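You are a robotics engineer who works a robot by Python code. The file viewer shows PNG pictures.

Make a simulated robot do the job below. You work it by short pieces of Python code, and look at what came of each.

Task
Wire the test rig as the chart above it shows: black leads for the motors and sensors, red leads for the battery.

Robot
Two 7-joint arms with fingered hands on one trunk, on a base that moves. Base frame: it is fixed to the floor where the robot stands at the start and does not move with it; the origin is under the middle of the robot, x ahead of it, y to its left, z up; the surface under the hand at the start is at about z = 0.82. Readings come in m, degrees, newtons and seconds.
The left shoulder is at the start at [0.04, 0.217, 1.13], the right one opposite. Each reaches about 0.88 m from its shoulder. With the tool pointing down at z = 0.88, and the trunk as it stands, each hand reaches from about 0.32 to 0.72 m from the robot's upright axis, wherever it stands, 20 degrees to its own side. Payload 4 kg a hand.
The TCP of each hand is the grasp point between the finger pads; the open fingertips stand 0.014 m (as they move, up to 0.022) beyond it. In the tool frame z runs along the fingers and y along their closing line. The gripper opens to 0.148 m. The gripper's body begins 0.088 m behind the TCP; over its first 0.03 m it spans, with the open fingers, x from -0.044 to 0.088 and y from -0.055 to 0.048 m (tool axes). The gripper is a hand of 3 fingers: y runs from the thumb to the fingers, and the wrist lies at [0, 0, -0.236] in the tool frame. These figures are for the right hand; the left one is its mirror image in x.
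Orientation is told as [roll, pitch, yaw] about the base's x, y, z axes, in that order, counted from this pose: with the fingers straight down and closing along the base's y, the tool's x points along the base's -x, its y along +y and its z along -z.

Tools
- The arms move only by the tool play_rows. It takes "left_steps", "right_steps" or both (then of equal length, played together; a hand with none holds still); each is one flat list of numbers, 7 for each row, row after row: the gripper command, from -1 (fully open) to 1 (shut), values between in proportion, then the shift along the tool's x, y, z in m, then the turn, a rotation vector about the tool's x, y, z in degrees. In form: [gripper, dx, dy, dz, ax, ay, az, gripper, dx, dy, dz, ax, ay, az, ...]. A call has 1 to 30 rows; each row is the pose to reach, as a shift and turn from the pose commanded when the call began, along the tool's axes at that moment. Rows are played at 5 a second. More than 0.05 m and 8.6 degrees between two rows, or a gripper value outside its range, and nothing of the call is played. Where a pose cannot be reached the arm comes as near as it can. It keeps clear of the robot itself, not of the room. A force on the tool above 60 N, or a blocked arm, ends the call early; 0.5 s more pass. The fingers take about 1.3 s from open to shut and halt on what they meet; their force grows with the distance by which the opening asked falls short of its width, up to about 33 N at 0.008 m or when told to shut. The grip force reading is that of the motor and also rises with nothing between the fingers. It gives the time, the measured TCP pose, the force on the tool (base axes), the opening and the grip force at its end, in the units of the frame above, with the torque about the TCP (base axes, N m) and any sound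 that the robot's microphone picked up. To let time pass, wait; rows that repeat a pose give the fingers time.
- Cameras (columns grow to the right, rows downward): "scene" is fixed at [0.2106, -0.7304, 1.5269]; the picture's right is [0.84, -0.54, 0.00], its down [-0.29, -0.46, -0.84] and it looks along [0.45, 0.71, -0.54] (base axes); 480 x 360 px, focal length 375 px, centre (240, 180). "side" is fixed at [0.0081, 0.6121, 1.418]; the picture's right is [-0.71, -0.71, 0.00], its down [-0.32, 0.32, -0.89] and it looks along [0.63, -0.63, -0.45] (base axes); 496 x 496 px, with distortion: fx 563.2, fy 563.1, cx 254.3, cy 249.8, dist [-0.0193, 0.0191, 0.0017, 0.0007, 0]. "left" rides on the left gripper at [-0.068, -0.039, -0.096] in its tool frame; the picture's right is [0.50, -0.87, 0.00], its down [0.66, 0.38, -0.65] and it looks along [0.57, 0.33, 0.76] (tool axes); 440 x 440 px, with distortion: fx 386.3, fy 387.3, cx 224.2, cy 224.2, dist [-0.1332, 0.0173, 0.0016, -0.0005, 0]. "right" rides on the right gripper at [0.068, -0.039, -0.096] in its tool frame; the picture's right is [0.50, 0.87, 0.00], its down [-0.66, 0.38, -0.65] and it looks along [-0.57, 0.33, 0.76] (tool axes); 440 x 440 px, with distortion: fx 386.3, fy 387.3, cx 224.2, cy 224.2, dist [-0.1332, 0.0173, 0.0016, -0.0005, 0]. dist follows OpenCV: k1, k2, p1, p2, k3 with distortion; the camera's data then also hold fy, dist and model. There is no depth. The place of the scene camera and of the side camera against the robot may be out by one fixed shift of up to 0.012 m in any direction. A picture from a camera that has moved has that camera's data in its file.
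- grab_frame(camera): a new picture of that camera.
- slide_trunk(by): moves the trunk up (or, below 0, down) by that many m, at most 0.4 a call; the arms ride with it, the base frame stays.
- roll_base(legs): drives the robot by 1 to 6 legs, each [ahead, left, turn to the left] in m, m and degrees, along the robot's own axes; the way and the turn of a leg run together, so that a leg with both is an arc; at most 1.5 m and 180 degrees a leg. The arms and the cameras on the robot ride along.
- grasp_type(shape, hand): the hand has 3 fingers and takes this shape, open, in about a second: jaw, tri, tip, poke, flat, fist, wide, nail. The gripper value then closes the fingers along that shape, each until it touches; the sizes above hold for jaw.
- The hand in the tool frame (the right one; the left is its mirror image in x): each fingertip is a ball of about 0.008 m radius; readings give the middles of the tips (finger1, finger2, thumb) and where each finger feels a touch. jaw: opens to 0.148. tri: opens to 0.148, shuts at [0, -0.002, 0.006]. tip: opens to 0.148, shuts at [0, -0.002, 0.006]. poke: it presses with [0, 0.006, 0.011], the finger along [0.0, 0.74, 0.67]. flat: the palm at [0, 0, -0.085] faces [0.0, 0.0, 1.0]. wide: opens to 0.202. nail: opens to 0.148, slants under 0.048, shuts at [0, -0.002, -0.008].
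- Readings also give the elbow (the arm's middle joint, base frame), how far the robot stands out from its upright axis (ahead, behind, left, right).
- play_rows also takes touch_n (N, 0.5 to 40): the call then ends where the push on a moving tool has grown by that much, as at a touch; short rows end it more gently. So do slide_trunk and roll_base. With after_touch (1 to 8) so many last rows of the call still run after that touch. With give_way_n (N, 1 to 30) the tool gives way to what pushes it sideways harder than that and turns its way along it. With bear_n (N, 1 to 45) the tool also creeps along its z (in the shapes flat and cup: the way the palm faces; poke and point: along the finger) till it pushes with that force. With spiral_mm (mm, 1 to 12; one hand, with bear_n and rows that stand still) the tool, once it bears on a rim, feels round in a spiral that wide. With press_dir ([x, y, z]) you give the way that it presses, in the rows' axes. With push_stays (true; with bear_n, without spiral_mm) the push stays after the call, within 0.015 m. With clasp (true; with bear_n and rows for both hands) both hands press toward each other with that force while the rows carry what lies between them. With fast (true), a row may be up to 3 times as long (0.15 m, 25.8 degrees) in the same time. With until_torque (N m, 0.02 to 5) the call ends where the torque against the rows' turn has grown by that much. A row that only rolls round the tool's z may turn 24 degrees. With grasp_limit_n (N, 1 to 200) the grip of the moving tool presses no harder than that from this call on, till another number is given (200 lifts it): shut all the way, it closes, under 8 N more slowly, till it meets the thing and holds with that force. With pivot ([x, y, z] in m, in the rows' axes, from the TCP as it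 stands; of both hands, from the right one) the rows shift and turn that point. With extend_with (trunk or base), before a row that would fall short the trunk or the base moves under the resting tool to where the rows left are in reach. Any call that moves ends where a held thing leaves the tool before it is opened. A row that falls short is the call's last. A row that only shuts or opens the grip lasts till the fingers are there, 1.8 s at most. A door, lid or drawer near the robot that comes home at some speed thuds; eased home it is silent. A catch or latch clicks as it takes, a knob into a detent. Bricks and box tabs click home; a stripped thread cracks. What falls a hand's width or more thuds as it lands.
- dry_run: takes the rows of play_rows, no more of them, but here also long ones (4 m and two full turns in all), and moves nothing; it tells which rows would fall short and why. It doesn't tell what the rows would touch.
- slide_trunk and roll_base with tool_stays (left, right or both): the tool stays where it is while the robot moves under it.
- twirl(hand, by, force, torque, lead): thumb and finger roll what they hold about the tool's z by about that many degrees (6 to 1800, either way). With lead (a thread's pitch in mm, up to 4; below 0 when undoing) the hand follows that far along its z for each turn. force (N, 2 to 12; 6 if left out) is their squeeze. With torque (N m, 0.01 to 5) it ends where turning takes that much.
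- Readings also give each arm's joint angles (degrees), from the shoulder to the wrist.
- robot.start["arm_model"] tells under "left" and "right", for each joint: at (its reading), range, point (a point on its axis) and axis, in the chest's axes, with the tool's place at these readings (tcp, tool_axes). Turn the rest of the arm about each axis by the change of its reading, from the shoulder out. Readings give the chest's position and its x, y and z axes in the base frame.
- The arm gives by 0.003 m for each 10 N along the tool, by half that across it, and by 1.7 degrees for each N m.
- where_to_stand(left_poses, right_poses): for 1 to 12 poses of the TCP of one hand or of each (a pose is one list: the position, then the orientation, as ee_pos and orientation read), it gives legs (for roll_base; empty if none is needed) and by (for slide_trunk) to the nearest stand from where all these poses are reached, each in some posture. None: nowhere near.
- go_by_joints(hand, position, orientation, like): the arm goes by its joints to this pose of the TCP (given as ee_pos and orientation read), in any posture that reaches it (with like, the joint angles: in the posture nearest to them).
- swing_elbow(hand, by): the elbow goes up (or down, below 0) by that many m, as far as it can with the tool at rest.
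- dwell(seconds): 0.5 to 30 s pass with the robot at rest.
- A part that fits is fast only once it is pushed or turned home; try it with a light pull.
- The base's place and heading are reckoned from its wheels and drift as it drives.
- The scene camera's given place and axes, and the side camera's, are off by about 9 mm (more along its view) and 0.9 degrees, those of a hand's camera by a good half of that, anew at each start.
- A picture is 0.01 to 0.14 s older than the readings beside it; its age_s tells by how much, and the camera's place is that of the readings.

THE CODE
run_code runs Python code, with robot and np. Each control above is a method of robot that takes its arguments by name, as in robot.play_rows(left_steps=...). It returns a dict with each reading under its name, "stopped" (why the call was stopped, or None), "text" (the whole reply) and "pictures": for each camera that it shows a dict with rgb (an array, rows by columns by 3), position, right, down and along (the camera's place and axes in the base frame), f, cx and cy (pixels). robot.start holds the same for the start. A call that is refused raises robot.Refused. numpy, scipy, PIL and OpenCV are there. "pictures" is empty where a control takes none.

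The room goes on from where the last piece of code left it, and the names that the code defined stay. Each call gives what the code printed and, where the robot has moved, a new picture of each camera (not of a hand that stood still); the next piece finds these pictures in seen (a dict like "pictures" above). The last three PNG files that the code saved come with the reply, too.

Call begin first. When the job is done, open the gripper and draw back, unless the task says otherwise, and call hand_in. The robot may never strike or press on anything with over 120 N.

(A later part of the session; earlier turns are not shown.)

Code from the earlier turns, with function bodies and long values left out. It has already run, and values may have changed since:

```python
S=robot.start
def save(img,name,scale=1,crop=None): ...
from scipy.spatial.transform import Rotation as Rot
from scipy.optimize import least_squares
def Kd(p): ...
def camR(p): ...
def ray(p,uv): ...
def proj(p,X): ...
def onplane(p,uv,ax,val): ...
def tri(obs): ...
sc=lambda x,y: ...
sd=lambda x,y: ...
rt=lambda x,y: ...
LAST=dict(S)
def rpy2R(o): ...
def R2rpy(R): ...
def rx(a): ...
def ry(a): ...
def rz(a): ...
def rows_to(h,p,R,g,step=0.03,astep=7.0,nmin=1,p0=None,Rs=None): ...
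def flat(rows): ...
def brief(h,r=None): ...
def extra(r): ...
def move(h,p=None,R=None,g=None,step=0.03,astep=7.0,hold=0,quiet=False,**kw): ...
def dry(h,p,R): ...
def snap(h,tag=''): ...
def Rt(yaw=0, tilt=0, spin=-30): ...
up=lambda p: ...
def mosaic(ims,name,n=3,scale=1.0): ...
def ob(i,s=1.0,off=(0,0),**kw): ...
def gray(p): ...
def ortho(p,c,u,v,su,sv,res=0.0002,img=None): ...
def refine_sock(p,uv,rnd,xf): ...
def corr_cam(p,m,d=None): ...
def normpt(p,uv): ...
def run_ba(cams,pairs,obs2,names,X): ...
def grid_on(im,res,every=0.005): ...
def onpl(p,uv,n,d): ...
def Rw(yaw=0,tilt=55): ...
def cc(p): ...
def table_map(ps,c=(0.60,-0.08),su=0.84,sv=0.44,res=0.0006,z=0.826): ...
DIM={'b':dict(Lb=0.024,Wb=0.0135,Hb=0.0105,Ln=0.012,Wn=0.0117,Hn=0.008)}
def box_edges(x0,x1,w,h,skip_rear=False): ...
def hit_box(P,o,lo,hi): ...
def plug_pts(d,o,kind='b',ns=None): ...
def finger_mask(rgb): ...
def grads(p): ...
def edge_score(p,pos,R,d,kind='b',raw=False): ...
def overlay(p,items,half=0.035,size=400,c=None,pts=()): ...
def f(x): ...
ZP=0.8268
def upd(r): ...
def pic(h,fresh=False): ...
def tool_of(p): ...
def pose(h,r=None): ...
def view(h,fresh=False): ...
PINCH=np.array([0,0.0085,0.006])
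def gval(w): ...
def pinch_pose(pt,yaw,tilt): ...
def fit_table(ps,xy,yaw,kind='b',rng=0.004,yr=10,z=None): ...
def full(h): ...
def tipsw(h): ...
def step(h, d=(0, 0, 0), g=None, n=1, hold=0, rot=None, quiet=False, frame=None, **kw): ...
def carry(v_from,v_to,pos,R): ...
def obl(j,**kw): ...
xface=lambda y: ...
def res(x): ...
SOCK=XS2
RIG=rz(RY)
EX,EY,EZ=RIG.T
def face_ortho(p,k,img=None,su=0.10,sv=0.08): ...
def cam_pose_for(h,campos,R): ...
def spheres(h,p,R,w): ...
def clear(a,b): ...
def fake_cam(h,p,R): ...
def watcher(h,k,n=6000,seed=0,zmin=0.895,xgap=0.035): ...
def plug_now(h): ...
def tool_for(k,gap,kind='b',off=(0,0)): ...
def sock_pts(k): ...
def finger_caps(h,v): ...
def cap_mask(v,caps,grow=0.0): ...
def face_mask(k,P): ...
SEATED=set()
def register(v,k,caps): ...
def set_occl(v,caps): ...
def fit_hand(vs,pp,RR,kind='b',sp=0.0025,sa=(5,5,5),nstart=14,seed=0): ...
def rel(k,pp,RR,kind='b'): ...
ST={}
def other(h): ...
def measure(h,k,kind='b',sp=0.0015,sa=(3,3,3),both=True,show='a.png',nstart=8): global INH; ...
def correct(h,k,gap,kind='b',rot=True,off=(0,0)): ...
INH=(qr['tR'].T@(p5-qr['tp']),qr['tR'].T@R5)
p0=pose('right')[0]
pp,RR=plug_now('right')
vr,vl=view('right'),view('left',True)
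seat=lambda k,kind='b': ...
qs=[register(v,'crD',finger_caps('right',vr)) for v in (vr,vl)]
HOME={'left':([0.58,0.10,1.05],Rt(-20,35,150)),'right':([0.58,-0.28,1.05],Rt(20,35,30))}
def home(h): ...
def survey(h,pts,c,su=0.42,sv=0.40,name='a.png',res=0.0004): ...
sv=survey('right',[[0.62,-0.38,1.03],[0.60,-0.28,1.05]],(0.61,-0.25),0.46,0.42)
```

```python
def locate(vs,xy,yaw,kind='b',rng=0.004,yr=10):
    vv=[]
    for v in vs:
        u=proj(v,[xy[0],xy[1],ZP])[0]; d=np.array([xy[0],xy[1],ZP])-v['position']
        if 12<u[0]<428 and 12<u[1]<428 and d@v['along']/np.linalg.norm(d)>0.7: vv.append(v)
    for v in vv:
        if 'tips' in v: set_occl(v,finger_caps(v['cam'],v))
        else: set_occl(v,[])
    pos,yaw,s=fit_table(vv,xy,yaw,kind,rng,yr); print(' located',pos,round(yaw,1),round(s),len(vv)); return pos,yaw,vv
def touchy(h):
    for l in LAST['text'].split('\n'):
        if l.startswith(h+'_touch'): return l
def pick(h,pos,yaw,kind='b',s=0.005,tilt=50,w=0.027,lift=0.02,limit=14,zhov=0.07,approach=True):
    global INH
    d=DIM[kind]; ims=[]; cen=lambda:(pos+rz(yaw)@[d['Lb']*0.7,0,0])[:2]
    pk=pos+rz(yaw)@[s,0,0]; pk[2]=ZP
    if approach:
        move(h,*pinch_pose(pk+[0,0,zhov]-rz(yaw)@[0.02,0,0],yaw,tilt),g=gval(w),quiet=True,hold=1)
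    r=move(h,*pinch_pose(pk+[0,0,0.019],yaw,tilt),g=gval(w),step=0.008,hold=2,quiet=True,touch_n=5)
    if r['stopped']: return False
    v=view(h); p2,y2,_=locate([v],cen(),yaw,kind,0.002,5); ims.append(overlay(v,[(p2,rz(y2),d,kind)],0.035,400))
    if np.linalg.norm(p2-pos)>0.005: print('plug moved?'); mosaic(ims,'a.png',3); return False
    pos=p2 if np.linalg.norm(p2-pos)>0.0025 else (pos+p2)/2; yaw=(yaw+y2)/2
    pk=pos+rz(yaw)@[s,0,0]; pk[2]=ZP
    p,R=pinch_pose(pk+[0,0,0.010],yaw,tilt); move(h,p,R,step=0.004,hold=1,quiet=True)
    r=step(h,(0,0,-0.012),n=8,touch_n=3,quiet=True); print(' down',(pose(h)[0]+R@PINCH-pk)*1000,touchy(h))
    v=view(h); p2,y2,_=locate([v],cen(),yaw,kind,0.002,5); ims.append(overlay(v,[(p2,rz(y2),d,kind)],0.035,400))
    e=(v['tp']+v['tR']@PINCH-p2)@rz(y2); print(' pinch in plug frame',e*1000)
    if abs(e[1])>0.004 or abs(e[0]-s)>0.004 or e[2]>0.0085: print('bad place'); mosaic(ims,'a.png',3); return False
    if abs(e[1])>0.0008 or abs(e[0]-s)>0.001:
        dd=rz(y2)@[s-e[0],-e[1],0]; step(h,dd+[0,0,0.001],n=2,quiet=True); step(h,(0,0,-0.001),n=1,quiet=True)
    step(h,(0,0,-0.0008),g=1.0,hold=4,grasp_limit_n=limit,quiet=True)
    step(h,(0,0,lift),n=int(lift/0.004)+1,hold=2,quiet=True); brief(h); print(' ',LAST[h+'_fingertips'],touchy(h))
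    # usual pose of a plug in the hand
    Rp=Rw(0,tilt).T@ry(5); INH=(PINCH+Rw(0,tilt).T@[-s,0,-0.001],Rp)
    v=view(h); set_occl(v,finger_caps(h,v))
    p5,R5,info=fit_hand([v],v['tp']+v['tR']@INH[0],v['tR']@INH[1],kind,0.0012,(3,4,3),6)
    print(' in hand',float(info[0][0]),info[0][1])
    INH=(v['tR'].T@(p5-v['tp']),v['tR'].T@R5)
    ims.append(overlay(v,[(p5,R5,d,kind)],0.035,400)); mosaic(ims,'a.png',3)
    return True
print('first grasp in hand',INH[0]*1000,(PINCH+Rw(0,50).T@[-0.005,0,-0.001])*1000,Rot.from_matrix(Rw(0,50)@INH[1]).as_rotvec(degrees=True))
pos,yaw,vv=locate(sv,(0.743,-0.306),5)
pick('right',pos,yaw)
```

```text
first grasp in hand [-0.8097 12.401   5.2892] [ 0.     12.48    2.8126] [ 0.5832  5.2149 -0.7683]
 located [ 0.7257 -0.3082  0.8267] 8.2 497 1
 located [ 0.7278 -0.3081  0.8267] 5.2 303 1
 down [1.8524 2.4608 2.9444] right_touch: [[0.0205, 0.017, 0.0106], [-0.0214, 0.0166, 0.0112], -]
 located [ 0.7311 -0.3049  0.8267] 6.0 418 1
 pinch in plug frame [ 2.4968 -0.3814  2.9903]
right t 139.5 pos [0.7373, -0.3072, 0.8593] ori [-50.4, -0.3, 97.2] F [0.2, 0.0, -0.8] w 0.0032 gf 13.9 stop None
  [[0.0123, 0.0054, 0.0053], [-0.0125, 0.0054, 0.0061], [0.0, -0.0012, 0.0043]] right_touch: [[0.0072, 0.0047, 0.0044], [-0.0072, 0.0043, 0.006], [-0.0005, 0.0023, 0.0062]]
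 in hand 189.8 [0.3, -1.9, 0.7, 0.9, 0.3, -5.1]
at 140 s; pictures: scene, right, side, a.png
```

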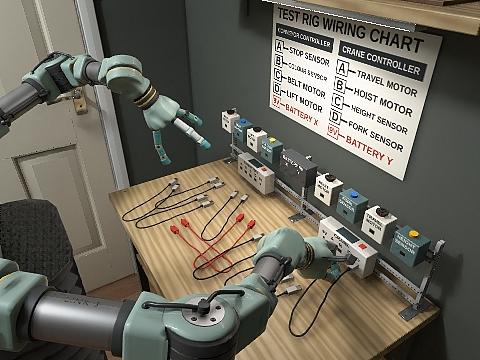

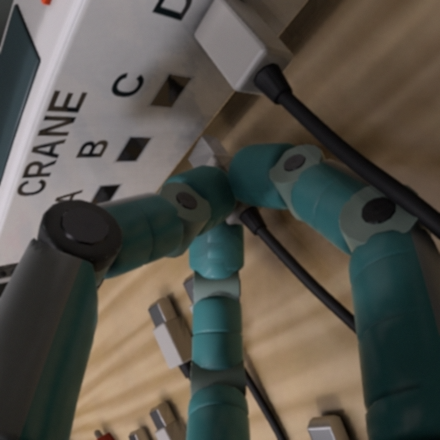

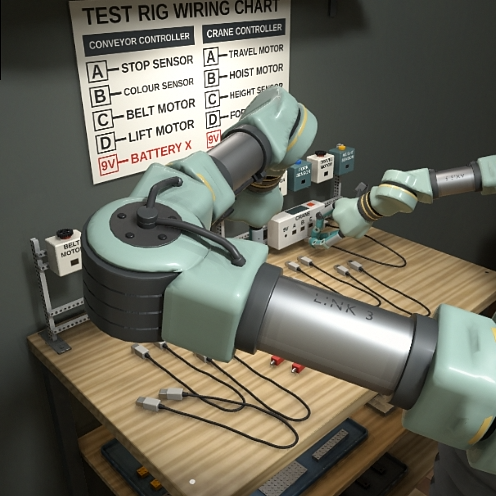

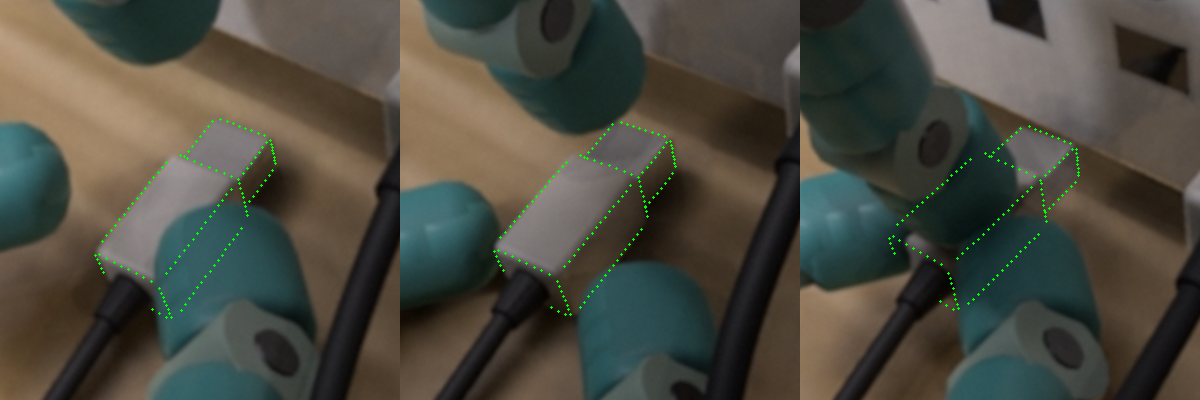

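```python
def put(h,xy,yaw,tilt=50,kind='b',up=0.03,w=0.027):
    pk=np.array([xy[0],xy[1],ZP])
    move(h,*pinch_pose(pk+[0,0,0.018],yaw,tilt),step=0.01,astep=5,hold=1,quiet=True,touch_n=6)
    step(h,(0,0,-0.02),n=10,touch_n=1.5,quiet=True); print(' put',(pose(h)[0]+pose(h)[1]@PINCH-pk)*1000,touchy(h))
    step(h,(0,0,0.002),g=gval(w),n=2,hold=3,quiet=True)
    if up: step(h,(0,0,up),n=int(up/0.005)+1,hold=1,quiet=True)
def pick(h,pos,yaw,kind='b',s=0.005,tilt=50,w=0.027,lift=0.02,limit=13,zhov=0.07,approach=True,w2=0.018):
    global INH
    d=DIM[kind]; ims=[]; cen=lambda:(pos+rz(yaw)@[d['Lb']*0.7,0,0])[:2]
    pk=pos+rz(yaw)@[s,0,0]; pk[2]=ZP
    if approach:
        move(h,*pinch_pose(pk+[0,0,zhov]-rz(yaw)@[0.02,0,0],yaw,tilt),g=gval(w),quiet=True,hold=1)
    r=move(h,*pinch_pose(pk+[0,0,0.019],yaw,tilt),g=gval(w),step=0.008,hold=2,quiet=True,touch_n=5)
    if r['stopped']: return False
    v=view(h); p2,y2,_=locate([v],cen(),yaw,kind,0.003,5); ims.append(overlay(v,[(p2,rz(y2),d,kind)],0.035,400))
    if np.linalg.norm(p2-pos)>0.006: print('plug moved?'); mosaic(ims,'a.png',3); return False
    pos=p2 if np.linalg.norm(p2-pos)>0.0025 else (pos+p2)/2; yaw=(yaw+y2)/2
    pk=pos+rz(yaw)@[s,0,0]; pk[2]=ZP
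    p,R=pinch_pose(pk+[0,0,0.010],yaw,tilt); move(h,p,R,step=0.004,hold=1,quiet=True)
    r=step(h,(0,0,-0.012),n=8,touch_n=2.5,quiet=True); print(' down',(pose(h)[0]+R@PINCH-pk)*1000,touchy(h))
    v=view(h); p2,y2,_=locate([v],cen(),yaw,kind,0.003,5); ims.append(overlay(v,[(p2,rz(y2),d,kind)],0.035,400))
    e=(v['tp']+v['tR']@PINCH-p2)@rz(y2); print(' pinch in plug frame',e*1000)
    if abs(e[1])>0.004 or abs(e[0]-s)>0.0045 or e[2]>0.0085: print('bad place'); mosaic(ims,'a.png',3); return False
    step(h,rz(y2)@[s-e[0],-e[1],0.001],n=2,hold=1,quiet=True)
    step(h,g=gval(w2),hold=3,quiet=True)
    r=step(h,(0,0,-0.007),n=7,touch_n=3,quiet=True); print(' down2',touchy(h),LAST[h+'_contact_force'])
    step(h,(0,0,-0.001),g=1.0,hold=4,grasp_limit_n=limit,quiet=True)
    step(h,(0,0,lift),n=int(lift/0.004)+1,hold=2,quiet=True); brief(h); print(' ',LAST[h+'_fingertips'],touchy(h))
    Rp=Rw(0,tilt).T@ry(4); INH=(PINCH+Rw(0,tilt).T@[-s+0.001,0,0.0],Rp)
    v=view(h); set_occl(v,finger_caps(h,v))
    p5,R5,info=fit_hand([v],v['tp']+v['tR']@INH[0],v['tR']@INH[1],kind,0.001,(3,4,2),6)
    print(' in hand',float(info[0][0]),info[0][1])
    INH=(v['tR'].T@(p5-v['tp']),v['tR'].T@R5)
    ims.append(overlay(v,[(p5,R5,d,kind)],0.035,400)); mosaic(ims,'a.png',3)
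    return True
put('right',(0.708,-0.295),0,up=0.015)
pos,yaw,_=locate([view('right')],(0.72,-0.295),0,rng=0.006)
pick('right',pos,yaw,approach=False)
```

```text
put [0.5783 1.889  3.7395] right_touch: [[0.0073, 0.005, 0.0053], [-0.0069, 0.0049, 0.0062], [0.001, 0.002, 0.0076]]
 located [ 0.7112 -0.2887  0.8267] 2.0 345 1
 located [ 0.7113 -0.2899  0.8267] 2.3 276 1
 down [0.5607 0.8352 2.1415] right_touch: [[0.0225, 0.0176, 0.0111], [-0.0212, 0.0167, 0.0104], -]
 located [ 0.7111 -0.2909  0.8267] 2.7 367 1
 pinch in plug frame [5.7344 2.3752 2.1981]
 down2 right_touch: [[0.0148, 0.0129, 0.0093], [-0.0151, 0.0141, 0.0099], -] [-0.2, 0.1, 1.2]
right t 157.7 pos [0.7176, -0.2919, 0.8556] ori [-49.6, 0.0, 92.3] F [0.0, 0.6, -0.1] w 0.0083 gf 12.9 stop None
  [[0.0122, 0.005, 0.0046], [-0.0119, 0.0054, 0.0049], [-0.0001, -0.0053, 0.0026]] right_touch: [[0.0066, 0.0056, 0.0058], [-0.0067, 0.0053, 0.0066], [-0.0005, 0.0001, 0.0061]]
 in hand 200.3 [1.3, 1.0, 0.3, 0.8, -1.9, 3.7]
at 158 s; pictures: scene, right, side, a.png
```

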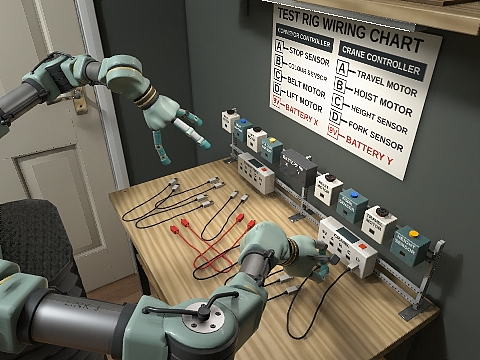

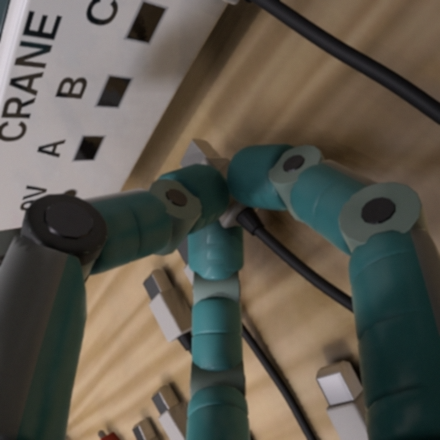

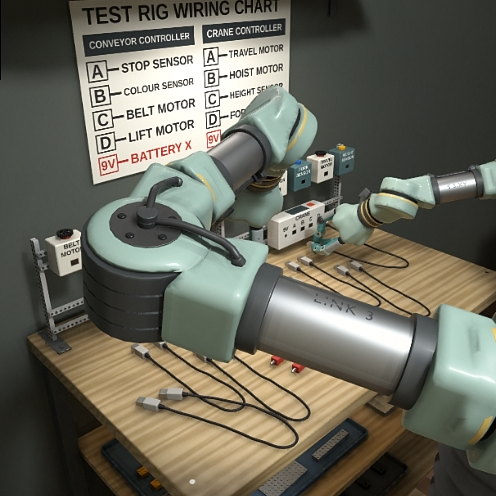

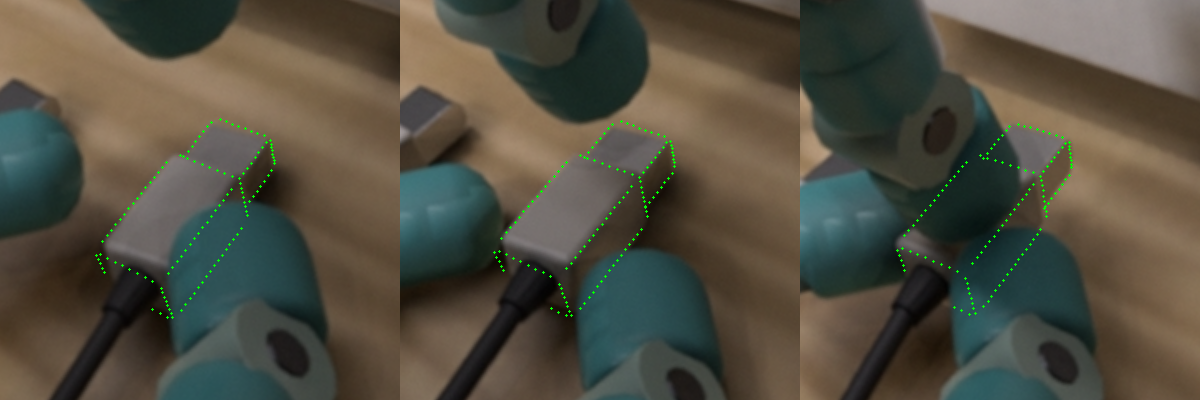

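```python
move('right',*pinch_pose([0.69,-0.30,0.90],0,50),step=0.01,touch_n=5)
move('right',*pinch_pose([0.66,-0.45,0.90],-5,50),step=0.01,touch_n=5)
put('right',(0.65,-0.46),-5,up=0.05)
sv=survey('right',[[0.62,-0.52,1.03],[0.60,-0.38,1.05]],(0.61,-0.33),0.46,0.42,res=0.0005)
```

```text
right t 160.8 pos [0.6922, -0.3011, 0.9106] ori [-49.9, 0.0, 90.1] F [0.4, 0.0, -0.1] w 0.007 gf 13.0 stop None
right t 167.4 pos [0.6611, -0.4505, 0.9096] ori [-49.8, 0.4, 85.1] F [1.0, 0.3, -0.2] w 0.007 gf 12.6 stop None
 put [-1.4172 -0.2862  1.8286] right_touch: [[0.0068, 0.0053, 0.0044], [-0.007, 0.006, 0.0068], [-0.0004, 0.0, 0.0087]]
at 181 s; pictures: scene, right, side, a.png
```

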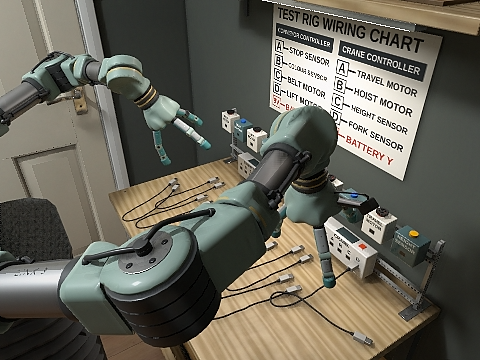

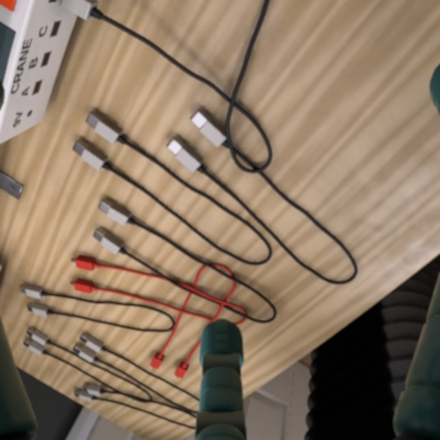

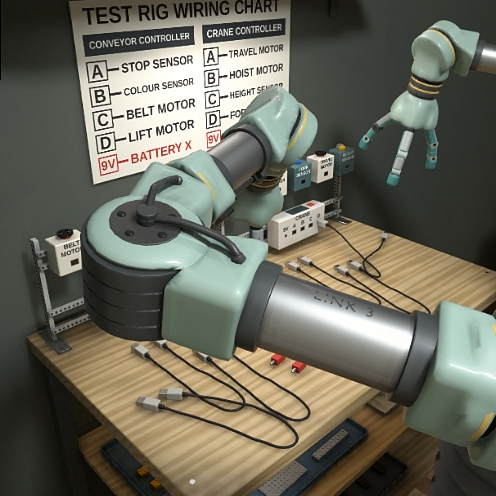

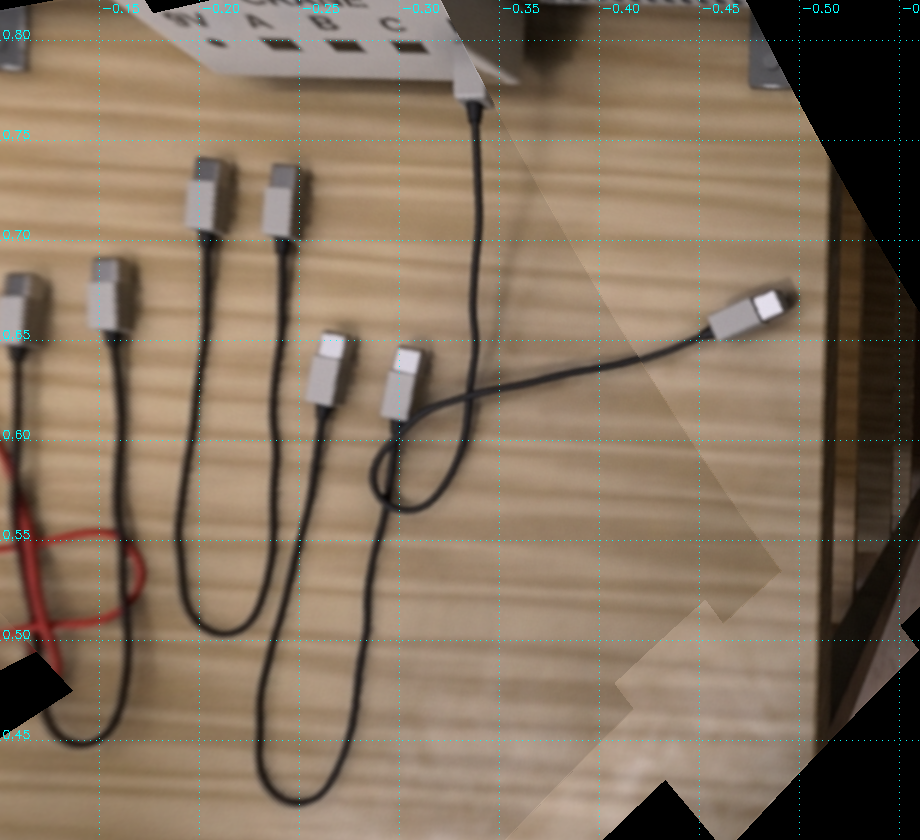

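```python
pos,yaw,vv=locate(sv,(0.632,-0.265),-13)
pick('right',pos,yaw,s=0.004)
```

```text
located [ 0.6181 -0.2619  0.8267] -13.2 1083 2
  >> right hand out of reach, approached as far as the arm can: row 3 (row 3: joint 3, 5 at its end (1 is at the shoulder); short by 0.009 m and 1.0 degrees)
 located [ 0.6182 -0.2633  0.8267] -8.6 167 1
  >> right hand out of reach, approached as far as the arm can: row 5 (row 5: joint 3, 5 at its end (1 is at the shoulder); short by 0.005 m and 1.0 degrees)
 down [-6.3623  3.2709 32.741 ] None
 located [ 0.6187 -0.2618  0.8267] -11.0 287 1
 pinch in plug frame [-3.5928  0.9776 32.8253]
bad place
at 189 s; pictures: scene, right, side, a.png
```

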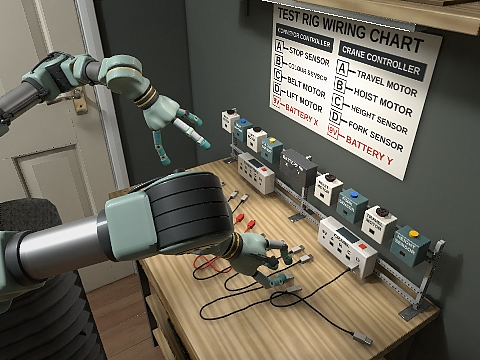

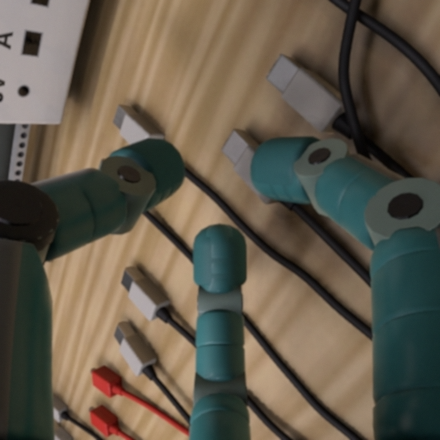

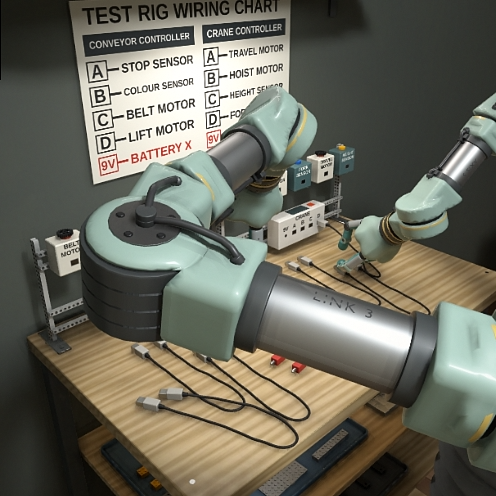

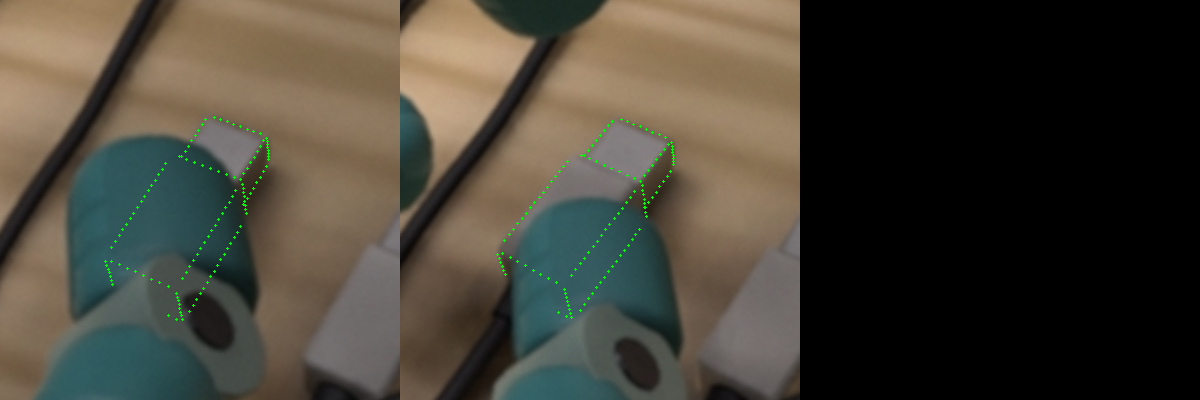

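```python
AM=S['arm_model']
def fk(h,q,chest=None):
    m=AM[h]; R=np.eye(3);t=np.zeros(3);pts=[]
    for i in range(7):
        a=np.array(m['axis'][i]);a=a/np.linalg.norm(a);p=np.array(m['point'][i]); pts.append(R@p+t)
        Ri=Rot.from_rotvec(a*np.radians(q[i]-m['at'][i])).as_matrix()
        t=t+R@(p-Ri@p);R=R@Ri
    cp=np.array(LAST['chest position']) if chest is None else chest; cR=np.array(LAST['chest axes']).T
    return cp+cR@(R@np.array(m['tcp'])+t),cR@R@np.array(m['tool_axes']).T,cp+np.array(pts)@cR.T
print(LAST['right_joint angles'],fk('right',LAST['right_joint angles'])[0],LAST['right_ee_pos'],LAST['right_elbow'],fk('right',LAST['right_joint angles'])[2])
def iks(h,p,R,n=30,dz=0,seed=0,q0=None):
    rng=np.random.default_rng(seed); lim=np.array(AM[h]['range']); mid=lim.mean(1);hw=(lim[:,1]-lim[:,0])/2; out=[]
    ch=np.array(LAST['chest position'])+[0,0,dz]
    def res(q):
        a,B,_=fk(h,q,ch); return np.r_[(a-p)*1000,Rot.from_matrix(B@R.T).as_rotvec(degrees=True)*3,((q-mid)/hw)**3*0.5]
    for i in range(n):
        s=least_squares(res,np.clip(q0,lim[:,0]+.1,lim[:,1]-.1) if (q0 is not None and i==0) else mid+hw*rng.uniform(-.8,.8,7),bounds=(lim[:,0],lim[:,1]),max_nfev=60)
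        if np.abs(s.fun[:6]).max()<1 and not any(np.abs(s.x-o).max()<12 for o in out): out.append(s.x)
    return [(q.round(0),round(float((hw-abs(q-mid)).min())),fk(h,q,ch)[2][3].round(2)) for q in out]
for nm,pt,yaw in[('near',[0.62,-0.262,0.827],-13),('sock',[0.75,-0.32,0.87],0),('park',[0.66,-0.46,0.827],-65)]:
    for dz in(0,-0.1):
        print(nm,dz)
        for o in iks('right',*pinch_pose(pt,yaw,50),n=10,dz=dz): print('   ',*o)
```

```text
[114.1, 30.7, -146.3, 113.2, -165.0, 66.5, 106.7] [ 0.6123 -0.2602  0.8737] [0.6161, -0.261, 0.8707] [0.3433, -0.3899, 1.2288] [[ 0.0406 -0.1465  1.1223]
 [ 0.0406 -0.2166  1.1223]
 [ 0.1267 -0.2727  1.1607]
 [ 0.3454 -0.3889  1.2309]
 [ 0.3955 -0.3405  1.1681]
 [ 0.4408 -0.2196  1.0302]
 [ 0.4809 -0.229   0.9936]]
near 0
    [ 29.  15. -15. 110. 145. 108.  -7.] 19 [ 0.24 -0.31  0.82]
    [  27.    7.   -6.  110.   28. -107. -129.] 30 [ 0.23 -0.26  0.81]
    [ 56.  43. -67. 110.  48. -97. -76.] 34 [ 0.28 -0.45  0.97]
near -0.1
    [ 40.  15. -13. 114. 134. 132. -24.] 30 [ 0.29 -0.3   0.77]
    [ 106.   44. -118.  114. -164.   83.   76.] 0 [ 0.32 -0.45  1.08]
    [  39.   11.  -10.  114.   48. -132. -112.] 30 [ 0.29 -0.28  0.76]
    [  52.   36.  -41.  114.   63. -122.  -84.] 30 [ 0.3  -0.41  0.85]
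    [ 39.   5.  -4. 114. 126. 131. -36.] 28 [ 0.29 -0.25  0.76]
sock 0
    [ 49.   2.  18.  76. 155.  90. -45.] 9 [ 0.34 -0.24  0.91]
    [  65.   40.  -61.   76. -156.   63.   20.] 8 [ 0.32 -0.43  1.01]
    [  47.   12.    2.   76.   38.  -88. -159.] 13 [ 0.32 -0.29  0.9 ]
    [ 58. -13.  46.  76.  10. -87. 165.] 7 [ 0.36 -0.16  0.95]
    [  79.   43.  -88.   76. -147.   51.   37.] 17 [ 0.32 -0.44  1.07]
    [  55.   33.  -37.   76.   53.  -74. -136.] 36 [ 0.31 -0.4   0.96]
    [ 53.  -6.  32.  76. 147.  89. -56.] 17 [ 0.35 -0.19  0.92]
sock -0.1
    [ 61.  -3.  26.  78. 140. 105. -57.] 20 [ 0.37 -0.21  0.87]
    [  74.   41.  -59.   78. -154.   76.   12.] 10 [ 0.33 -0.44  0.96]
    [  58.    8.    8.   78.   40. -105. -157.] 15 [ 0.36 -0.27  0.85]
    [ 70. -15.  50.  78.   4. -97. 167.] 5 [ 0.38 -0.14  0.92]
    [  87.   44.  -83.   78. -142.   64.   26.] 22 [ 0.32 -0.45  1.01]
park 0
    [ 47.  13.  -7.  69. 116. 109.  21.] 36 [ 0.32 -0.3   0.9 ]
    [  83.  -21.  104.   69. -110.  -30. -137.] 2 [ 0.39 -0.12  1.07]
    [  49.   -4.   25.   69.  -30.  -88. -115.] 19 [ 0.34 -0.2   0.91]
    [  94.   33. -127.   69. -151.   88.   92.] 13 [ 0.36 -0.4   1.13]
    [  60.  -17.   57.   69.  -60.  -64. -133.] 6 [ 0.36 -0.13  0.96]
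    [  50.   24.  -28.   69.   28. -116.  -71.] 47 [ 0.32 -0.35  0.93]
    [  70.   37.  -76.   69.   61. -111.  -46.] 53 [ 0.33 -0.41  1.02]
    [  57.   32.  -48.   69.   45. -117.  -58.] 47 [ 0.32 -0.39  0.96]
    [101.  -8. 147.  69. 145. -23. -65.] 0 [ 0.4  -0.18  1.17]
park -0.1
    [ 54.  10.   1.  75. 103. 119.   2.] 33 [ 0.35 -0.28  0.84]
    [  95.  -22.  107.   75. -112.  -35. -142.] 1 [ 0.39 -0.11  1.05]
    [  59.   -8.   31.   75.  -34.  -94. -124.] 15 [ 0.37 -0.18  0.86]
    [ 105.   36. -126.   75. -150.   97.   82.] 14 [ 0.35 -0.41  1.08]
    [  54.   12.   -3.   75.   10. -122.  -92.] 35 [ 0.35 -0.29  0.84]
    [  83.   40.  -83.   75.   76. -121.  -43.] 43 [ 0.34 -0.43  0.99]
    [  56.   20.  -17.   75.   28. -130.  -78.] 34 [ 0.34 -0.33  0.85]
    [113.  -9. 147.  75. 156. -25. -81.] 0 [ 0.38 -0.17  1.14]
at 189 s; pictures: none, as the robot has not moved
```

```python
step('right',(0,0,0.06),n=4)
move('right',[0.56,-0.36,1.12],Rw(0,50))
sols=iks('right',np.array([0.56,-0.36,1.12]),Rw(0,50),n=8,q0=[70,45,-70,110,48,-80,-90])
for o in sols: print(*o)
q=sols[0][0]
print(LAST['right_joint angles'])
qa=np.array(LAST['right_joint angles'])
print(np.array([fk('right',qa+(q-qa)*t)[0] for t in np.linspace(0,1,7)]))
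```

```text
right t 190.5 pos [0.6143, -0.2615, 0.9291] ori [-48.7, 0.5, 77.2] F [0.1, 0.2, -0.2] w 0.0265 gf 0.0 stop None
right t 193.4 pos [0.5595, -0.3606, 1.1177] ori [-49.9, -0.1, 89.7] F [-0.1, 0.3, 1.4] w 0.0265 gf 0.1 stop None
[  98.   67.  -70.  116.   97.  -96. -103.] 28 [ 0.2  -0.54  1.15]
[ 63.  39.  -7. 116. 155. 161. -47.] 3 [ 0.31 -0.45  1.02]
[  94.   66.  -65.  116. -143.   99.   17.] 21 [ 0.21 -0.54  1.15]
[ -25.  123.   33.  116. -119.   55.   45.] 24 [ 0.15 -0.52  1.3 ]
[140.3, 65.7, -123.4, 117.1, -126.5, 71.6, 36.2]
[[ 0.5538 -0.3615  1.1216]
 [ 0.5284 -0.2192  1.1532]
 [ 0.5135 -0.1565  1.2596]
 [ 0.5444 -0.1968  1.349 ]
 [ 0.5981 -0.2857  1.3394]
 [ 0.6143 -0.3484  1.2359]
 [ 0.5591 -0.3602  1.1164]]
at 193 s; pictures: scene, right, side
```

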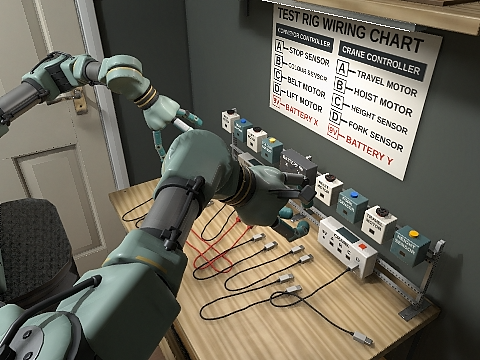

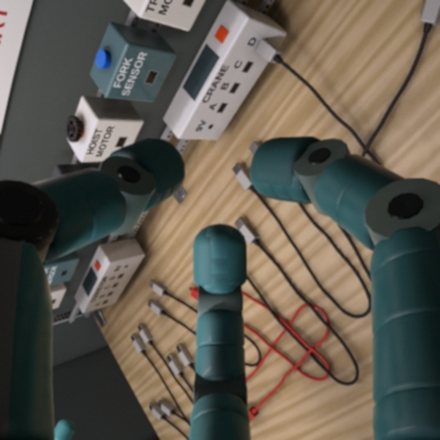

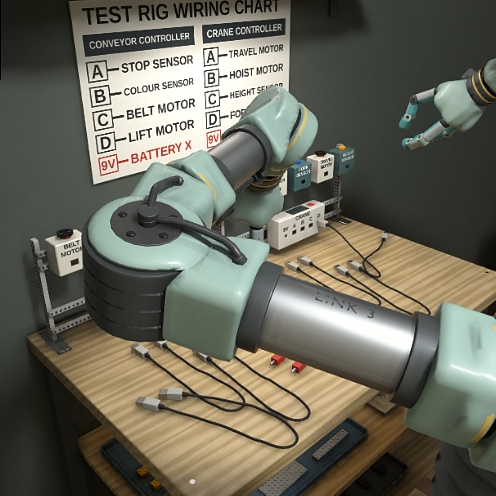

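```python
move('right',[0.55,-0.40,1.03],Rw(0,45))
sols=iks('right',np.array([0.55,-0.40,1.03]),Rw(0,45),n=1,q0=[80,60,-70,110,70,-90,-90]); print(sols)
q=sols[0][0]; qa=np.array(LAST['right_joint angles'])
path=np.array([fk('right',qa+(q-qa)*t)[0] for t in np.linspace(0,1,7)]); print(path)
try:
    r=upd(robot.go_by_joints(hand='right',position=[0.55,-0.40,1.03],orientation=R2rpy(Rw(0,45)).tolist(),like=q.tolist())); brief('right'); extra(r)
except robot.Refused as e: print('refused',e)
print(LAST['right_joint angles'],LAST['right_elbow'])
```

```text
right t 194.7 pos [0.5505, -0.4009, 1.0336] ori [-45.0, 0.0, 90.5] F [-0.2, -1.2, -0.5] w 0.0265 gf 0.0 stop None
[(array([  81.,   73.,  -64.,  117.,   90.,  -87., -111.]), 27, array([ 0.17, -0.56,  1.12]))]
[[ 0.5465 -0.4021  1.0372]
 [ 0.5346 -0.2696  1.0759]
 [ 0.5365 -0.2134  1.1761]
 [ 0.5706 -0.2518  1.254 ]
 [ 0.6124 -0.3349  1.2408]
 [ 0.6143 -0.3922  1.1438]
 [ 0.5511 -0.395   1.0332]]
right t 200.7 pos [0.5494, -0.3998, 1.0299] ori [-44.9, -0.4, 90.1] F [0.1, 0.1, 0.0] w 0.0265 gf 0.2 stop None
[85.9, 74.1, -67.1, 116.8, 92.9, -87.5, -111.0] [0.1659, -0.5611, 1.1139]
at 201 s; pictures: scene, right, side
```

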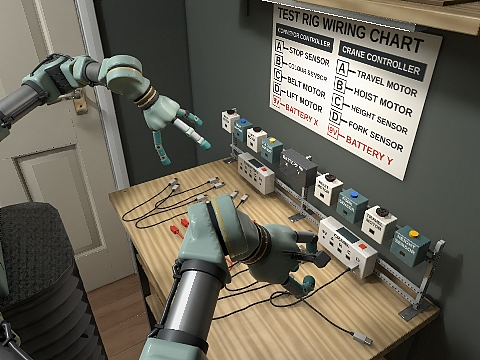

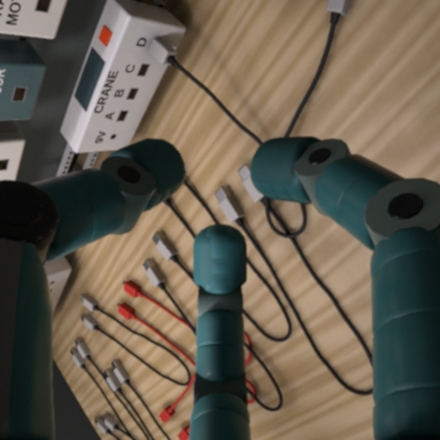

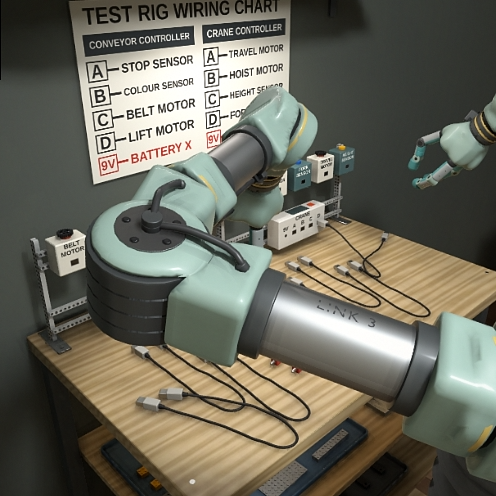

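```python
def arm(h): print(h,LAST[h+'_joint angles'],'elbow',LAST[h+'_elbow'])
ok=pick('right',np.array([0.6183,-0.262,ZP]),-12.5,s=0.004); arm('right')
```

```text
located [ 0.6172 -0.2617  0.8267] -12.0 331 1
 down [0.6581 1.3326 4.6116] right_touch: [[0.0307, 0.011, 0.0023], -, -]
 located [ 0.6169 -0.2615  0.8267] -11.5 403 1
 pinch in plug frame [5.3205 1.21   4.6606]
 down2 None [-1.1, -0.7, 2.7]
right t 217.0 pos [0.6236, -0.2635, 0.8583] ori [-50.0, 0.0, 77.6] F [0.3, -0.4, -0.8] w 0.0033 gf 12.7 stop None
  [[0.0128, 0.0054, 0.0054], [-0.012, 0.0057, 0.0061], [-0.0007, -0.0003, 0.0036]] right_touch: [[0.007, 0.0051, 0.0042], [-0.0067, 0.0056, 0.0055], [-0.0001, 0.0029, 0.0069]]
 in hand 209.3 [-0.4, -1.5, -1.9, 0.3, 3.7, -2.8]
right [68.6, 46.7, -79.3, 112.5, 54.3, -96.3, -70.0] elbow [0.2947, -0.4608, 1.0149]
at 217 s; pictures: scene, right, side, a.png
```

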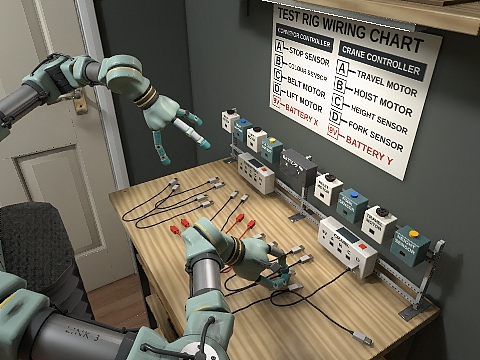

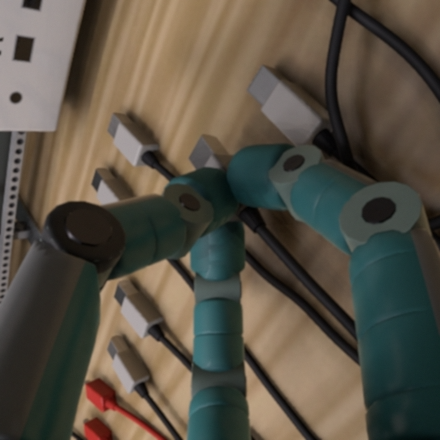

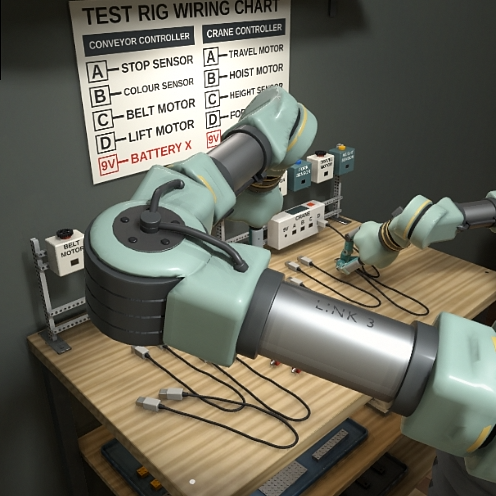

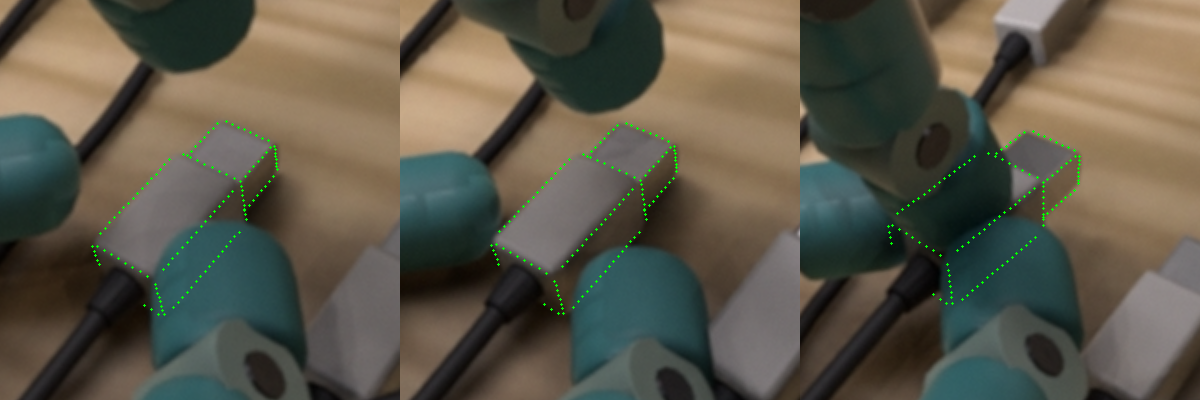

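```python
move('right',*pinch_pose([0.675,-0.28,0.85],-5,50),step=0.008,quiet=True)
put('right',(0.675,-0.28),-5,up=0.015)
pos,yaw,_=locate([view('right')],(0.688,-0.281),-5,rng=0.006,yr=15)
ok=pick('right',pos,yaw,s=0.004,approach=False)
```

```text
put [ 1.0232 -0.242   9.7825] right_touch: [[0.0069, 0.005, 0.0051], [-0.0067, 0.0059, 0.0058], [0.0005, 0.0029, 0.006]]
 located [ 0.6697 -0.2775  0.8267] -18.8 244 1
 located [ 0.6693 -0.277   0.8267] -17.4 301 1
 down [-0.6481  1.7275 14.5052] right_touch: [[0.0264, 0.0183, 0.0044], -, -]
 located [ 0.6709 -0.2747  0.8267] -19.6 360 1
 pinch in plug frame [ 2.4084 -1.3687 14.5485]
bad place
at 228 s; pictures: scene, right, side, a.png
```

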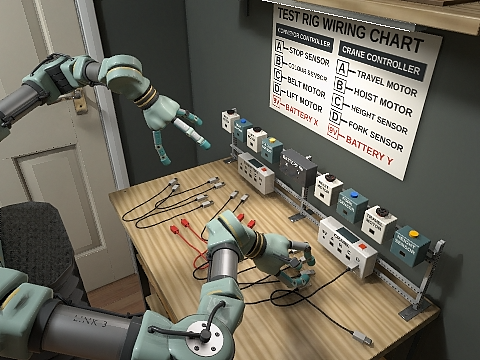

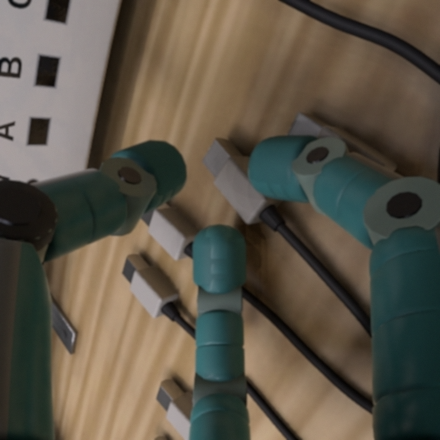

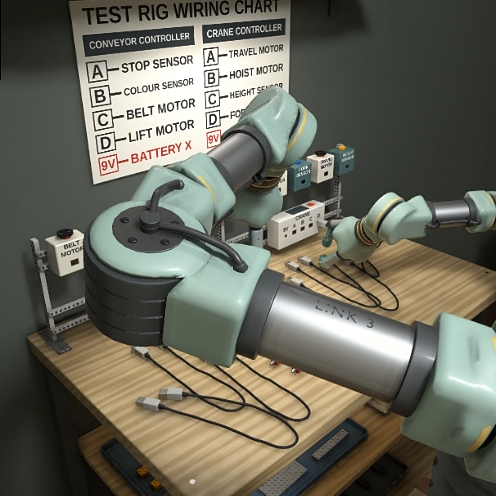

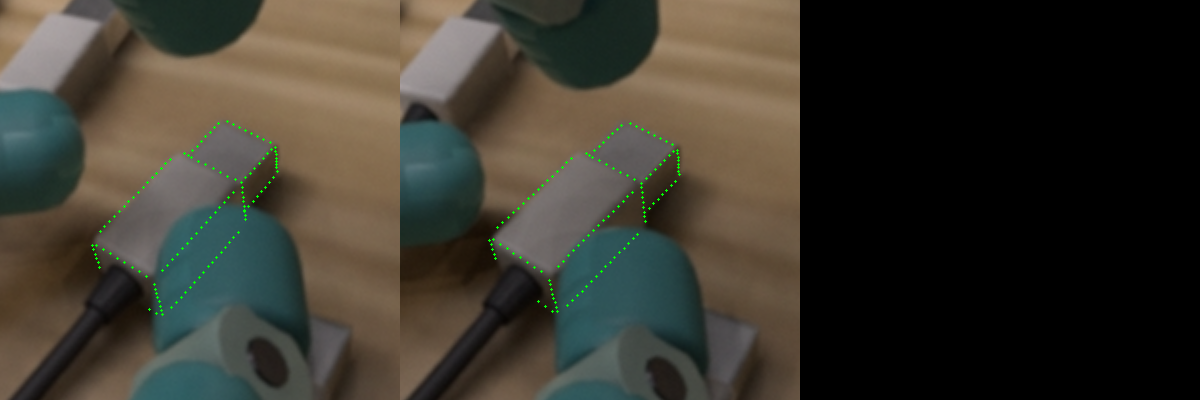

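```python
step('right',(0,0,0.06),n=6,quiet=True)
move('right',[0.64,-0.36,0.98],Rw(0,40),quiet=True)
sv=survey('right',[[0.62,-0.45,1.02],[0.62,-0.37,1.02]],(0.62,-0.31),0.42,0.36,res=0.0005); arm('right')
```

```text
right [98.3, 46.8, -77.2, 73.7, 123.1, -118.4, -114.0] elbow [0.3045, -0.4634, 1.1593]
at 234 s; pictures: scene, right, side, a.png
```

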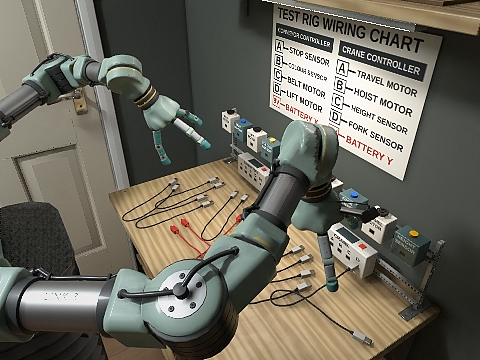

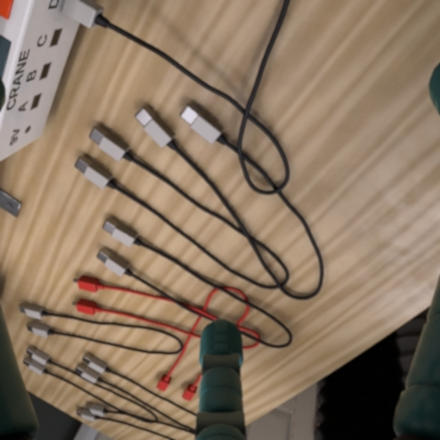

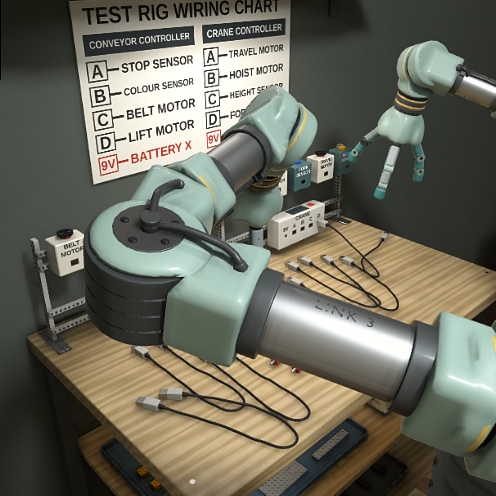

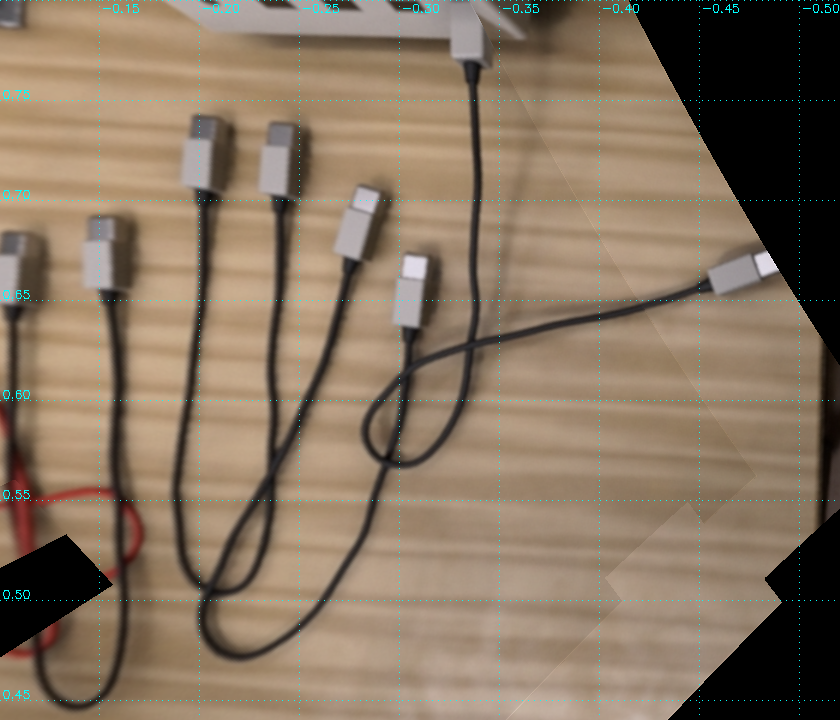

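```python
pos,yaw,vv=locate(sv,(0.652,-0.306),-7)
ok=pick('right',pos,yaw,s=0.005,tilt=40); arm('right')
```

```text
located [ 0.6369 -0.3069  0.8267] -1.2 1044 2
 located [ 0.6373 -0.3046  0.8267] -9.9 378 1
 down [-0.3216 -0.1431  3.086 ] right_touch: [-, [-0.0153, 0.014, 0.0156], -]
 located [ 0.6365 -0.307   0.8267] -8.3 404 1
 pinch in plug frame [5.0697 1.3167 3.1466]
 down2 right_touch: [-, [-0.0101, 0.0105, 0.0117], -] [0.3, -0.1, 3.1]
right t 250.8 pos [0.6454, -0.3089, 0.8584] ori [-39.8, -0.1, 84.8] F [-0.6, 0.1, 0.2] w 0.0061 gf 12.9 stop None
  [[0.0124, 0.0055, 0.0052], [-0.0117, 0.0041, 0.0053], [0.0002, -0.0031, 0.0032]] right_touch: [[0.0082, 0.0052, 0.0061], [-0.0066, 0.0046, 0.0052], [0.0004, 0.001, 0.0077]]
 in hand 170.1 [0.8, -4.4, -2.2, 0.0, 4.1, -5.2]
right [72.8, 51.0, -76.5, 100.9, 69.3, -82.0, -97.1] elbow [0.2802, -0.4813, 1.0377]
at 251 s; pictures: scene, right, side, a.png
```

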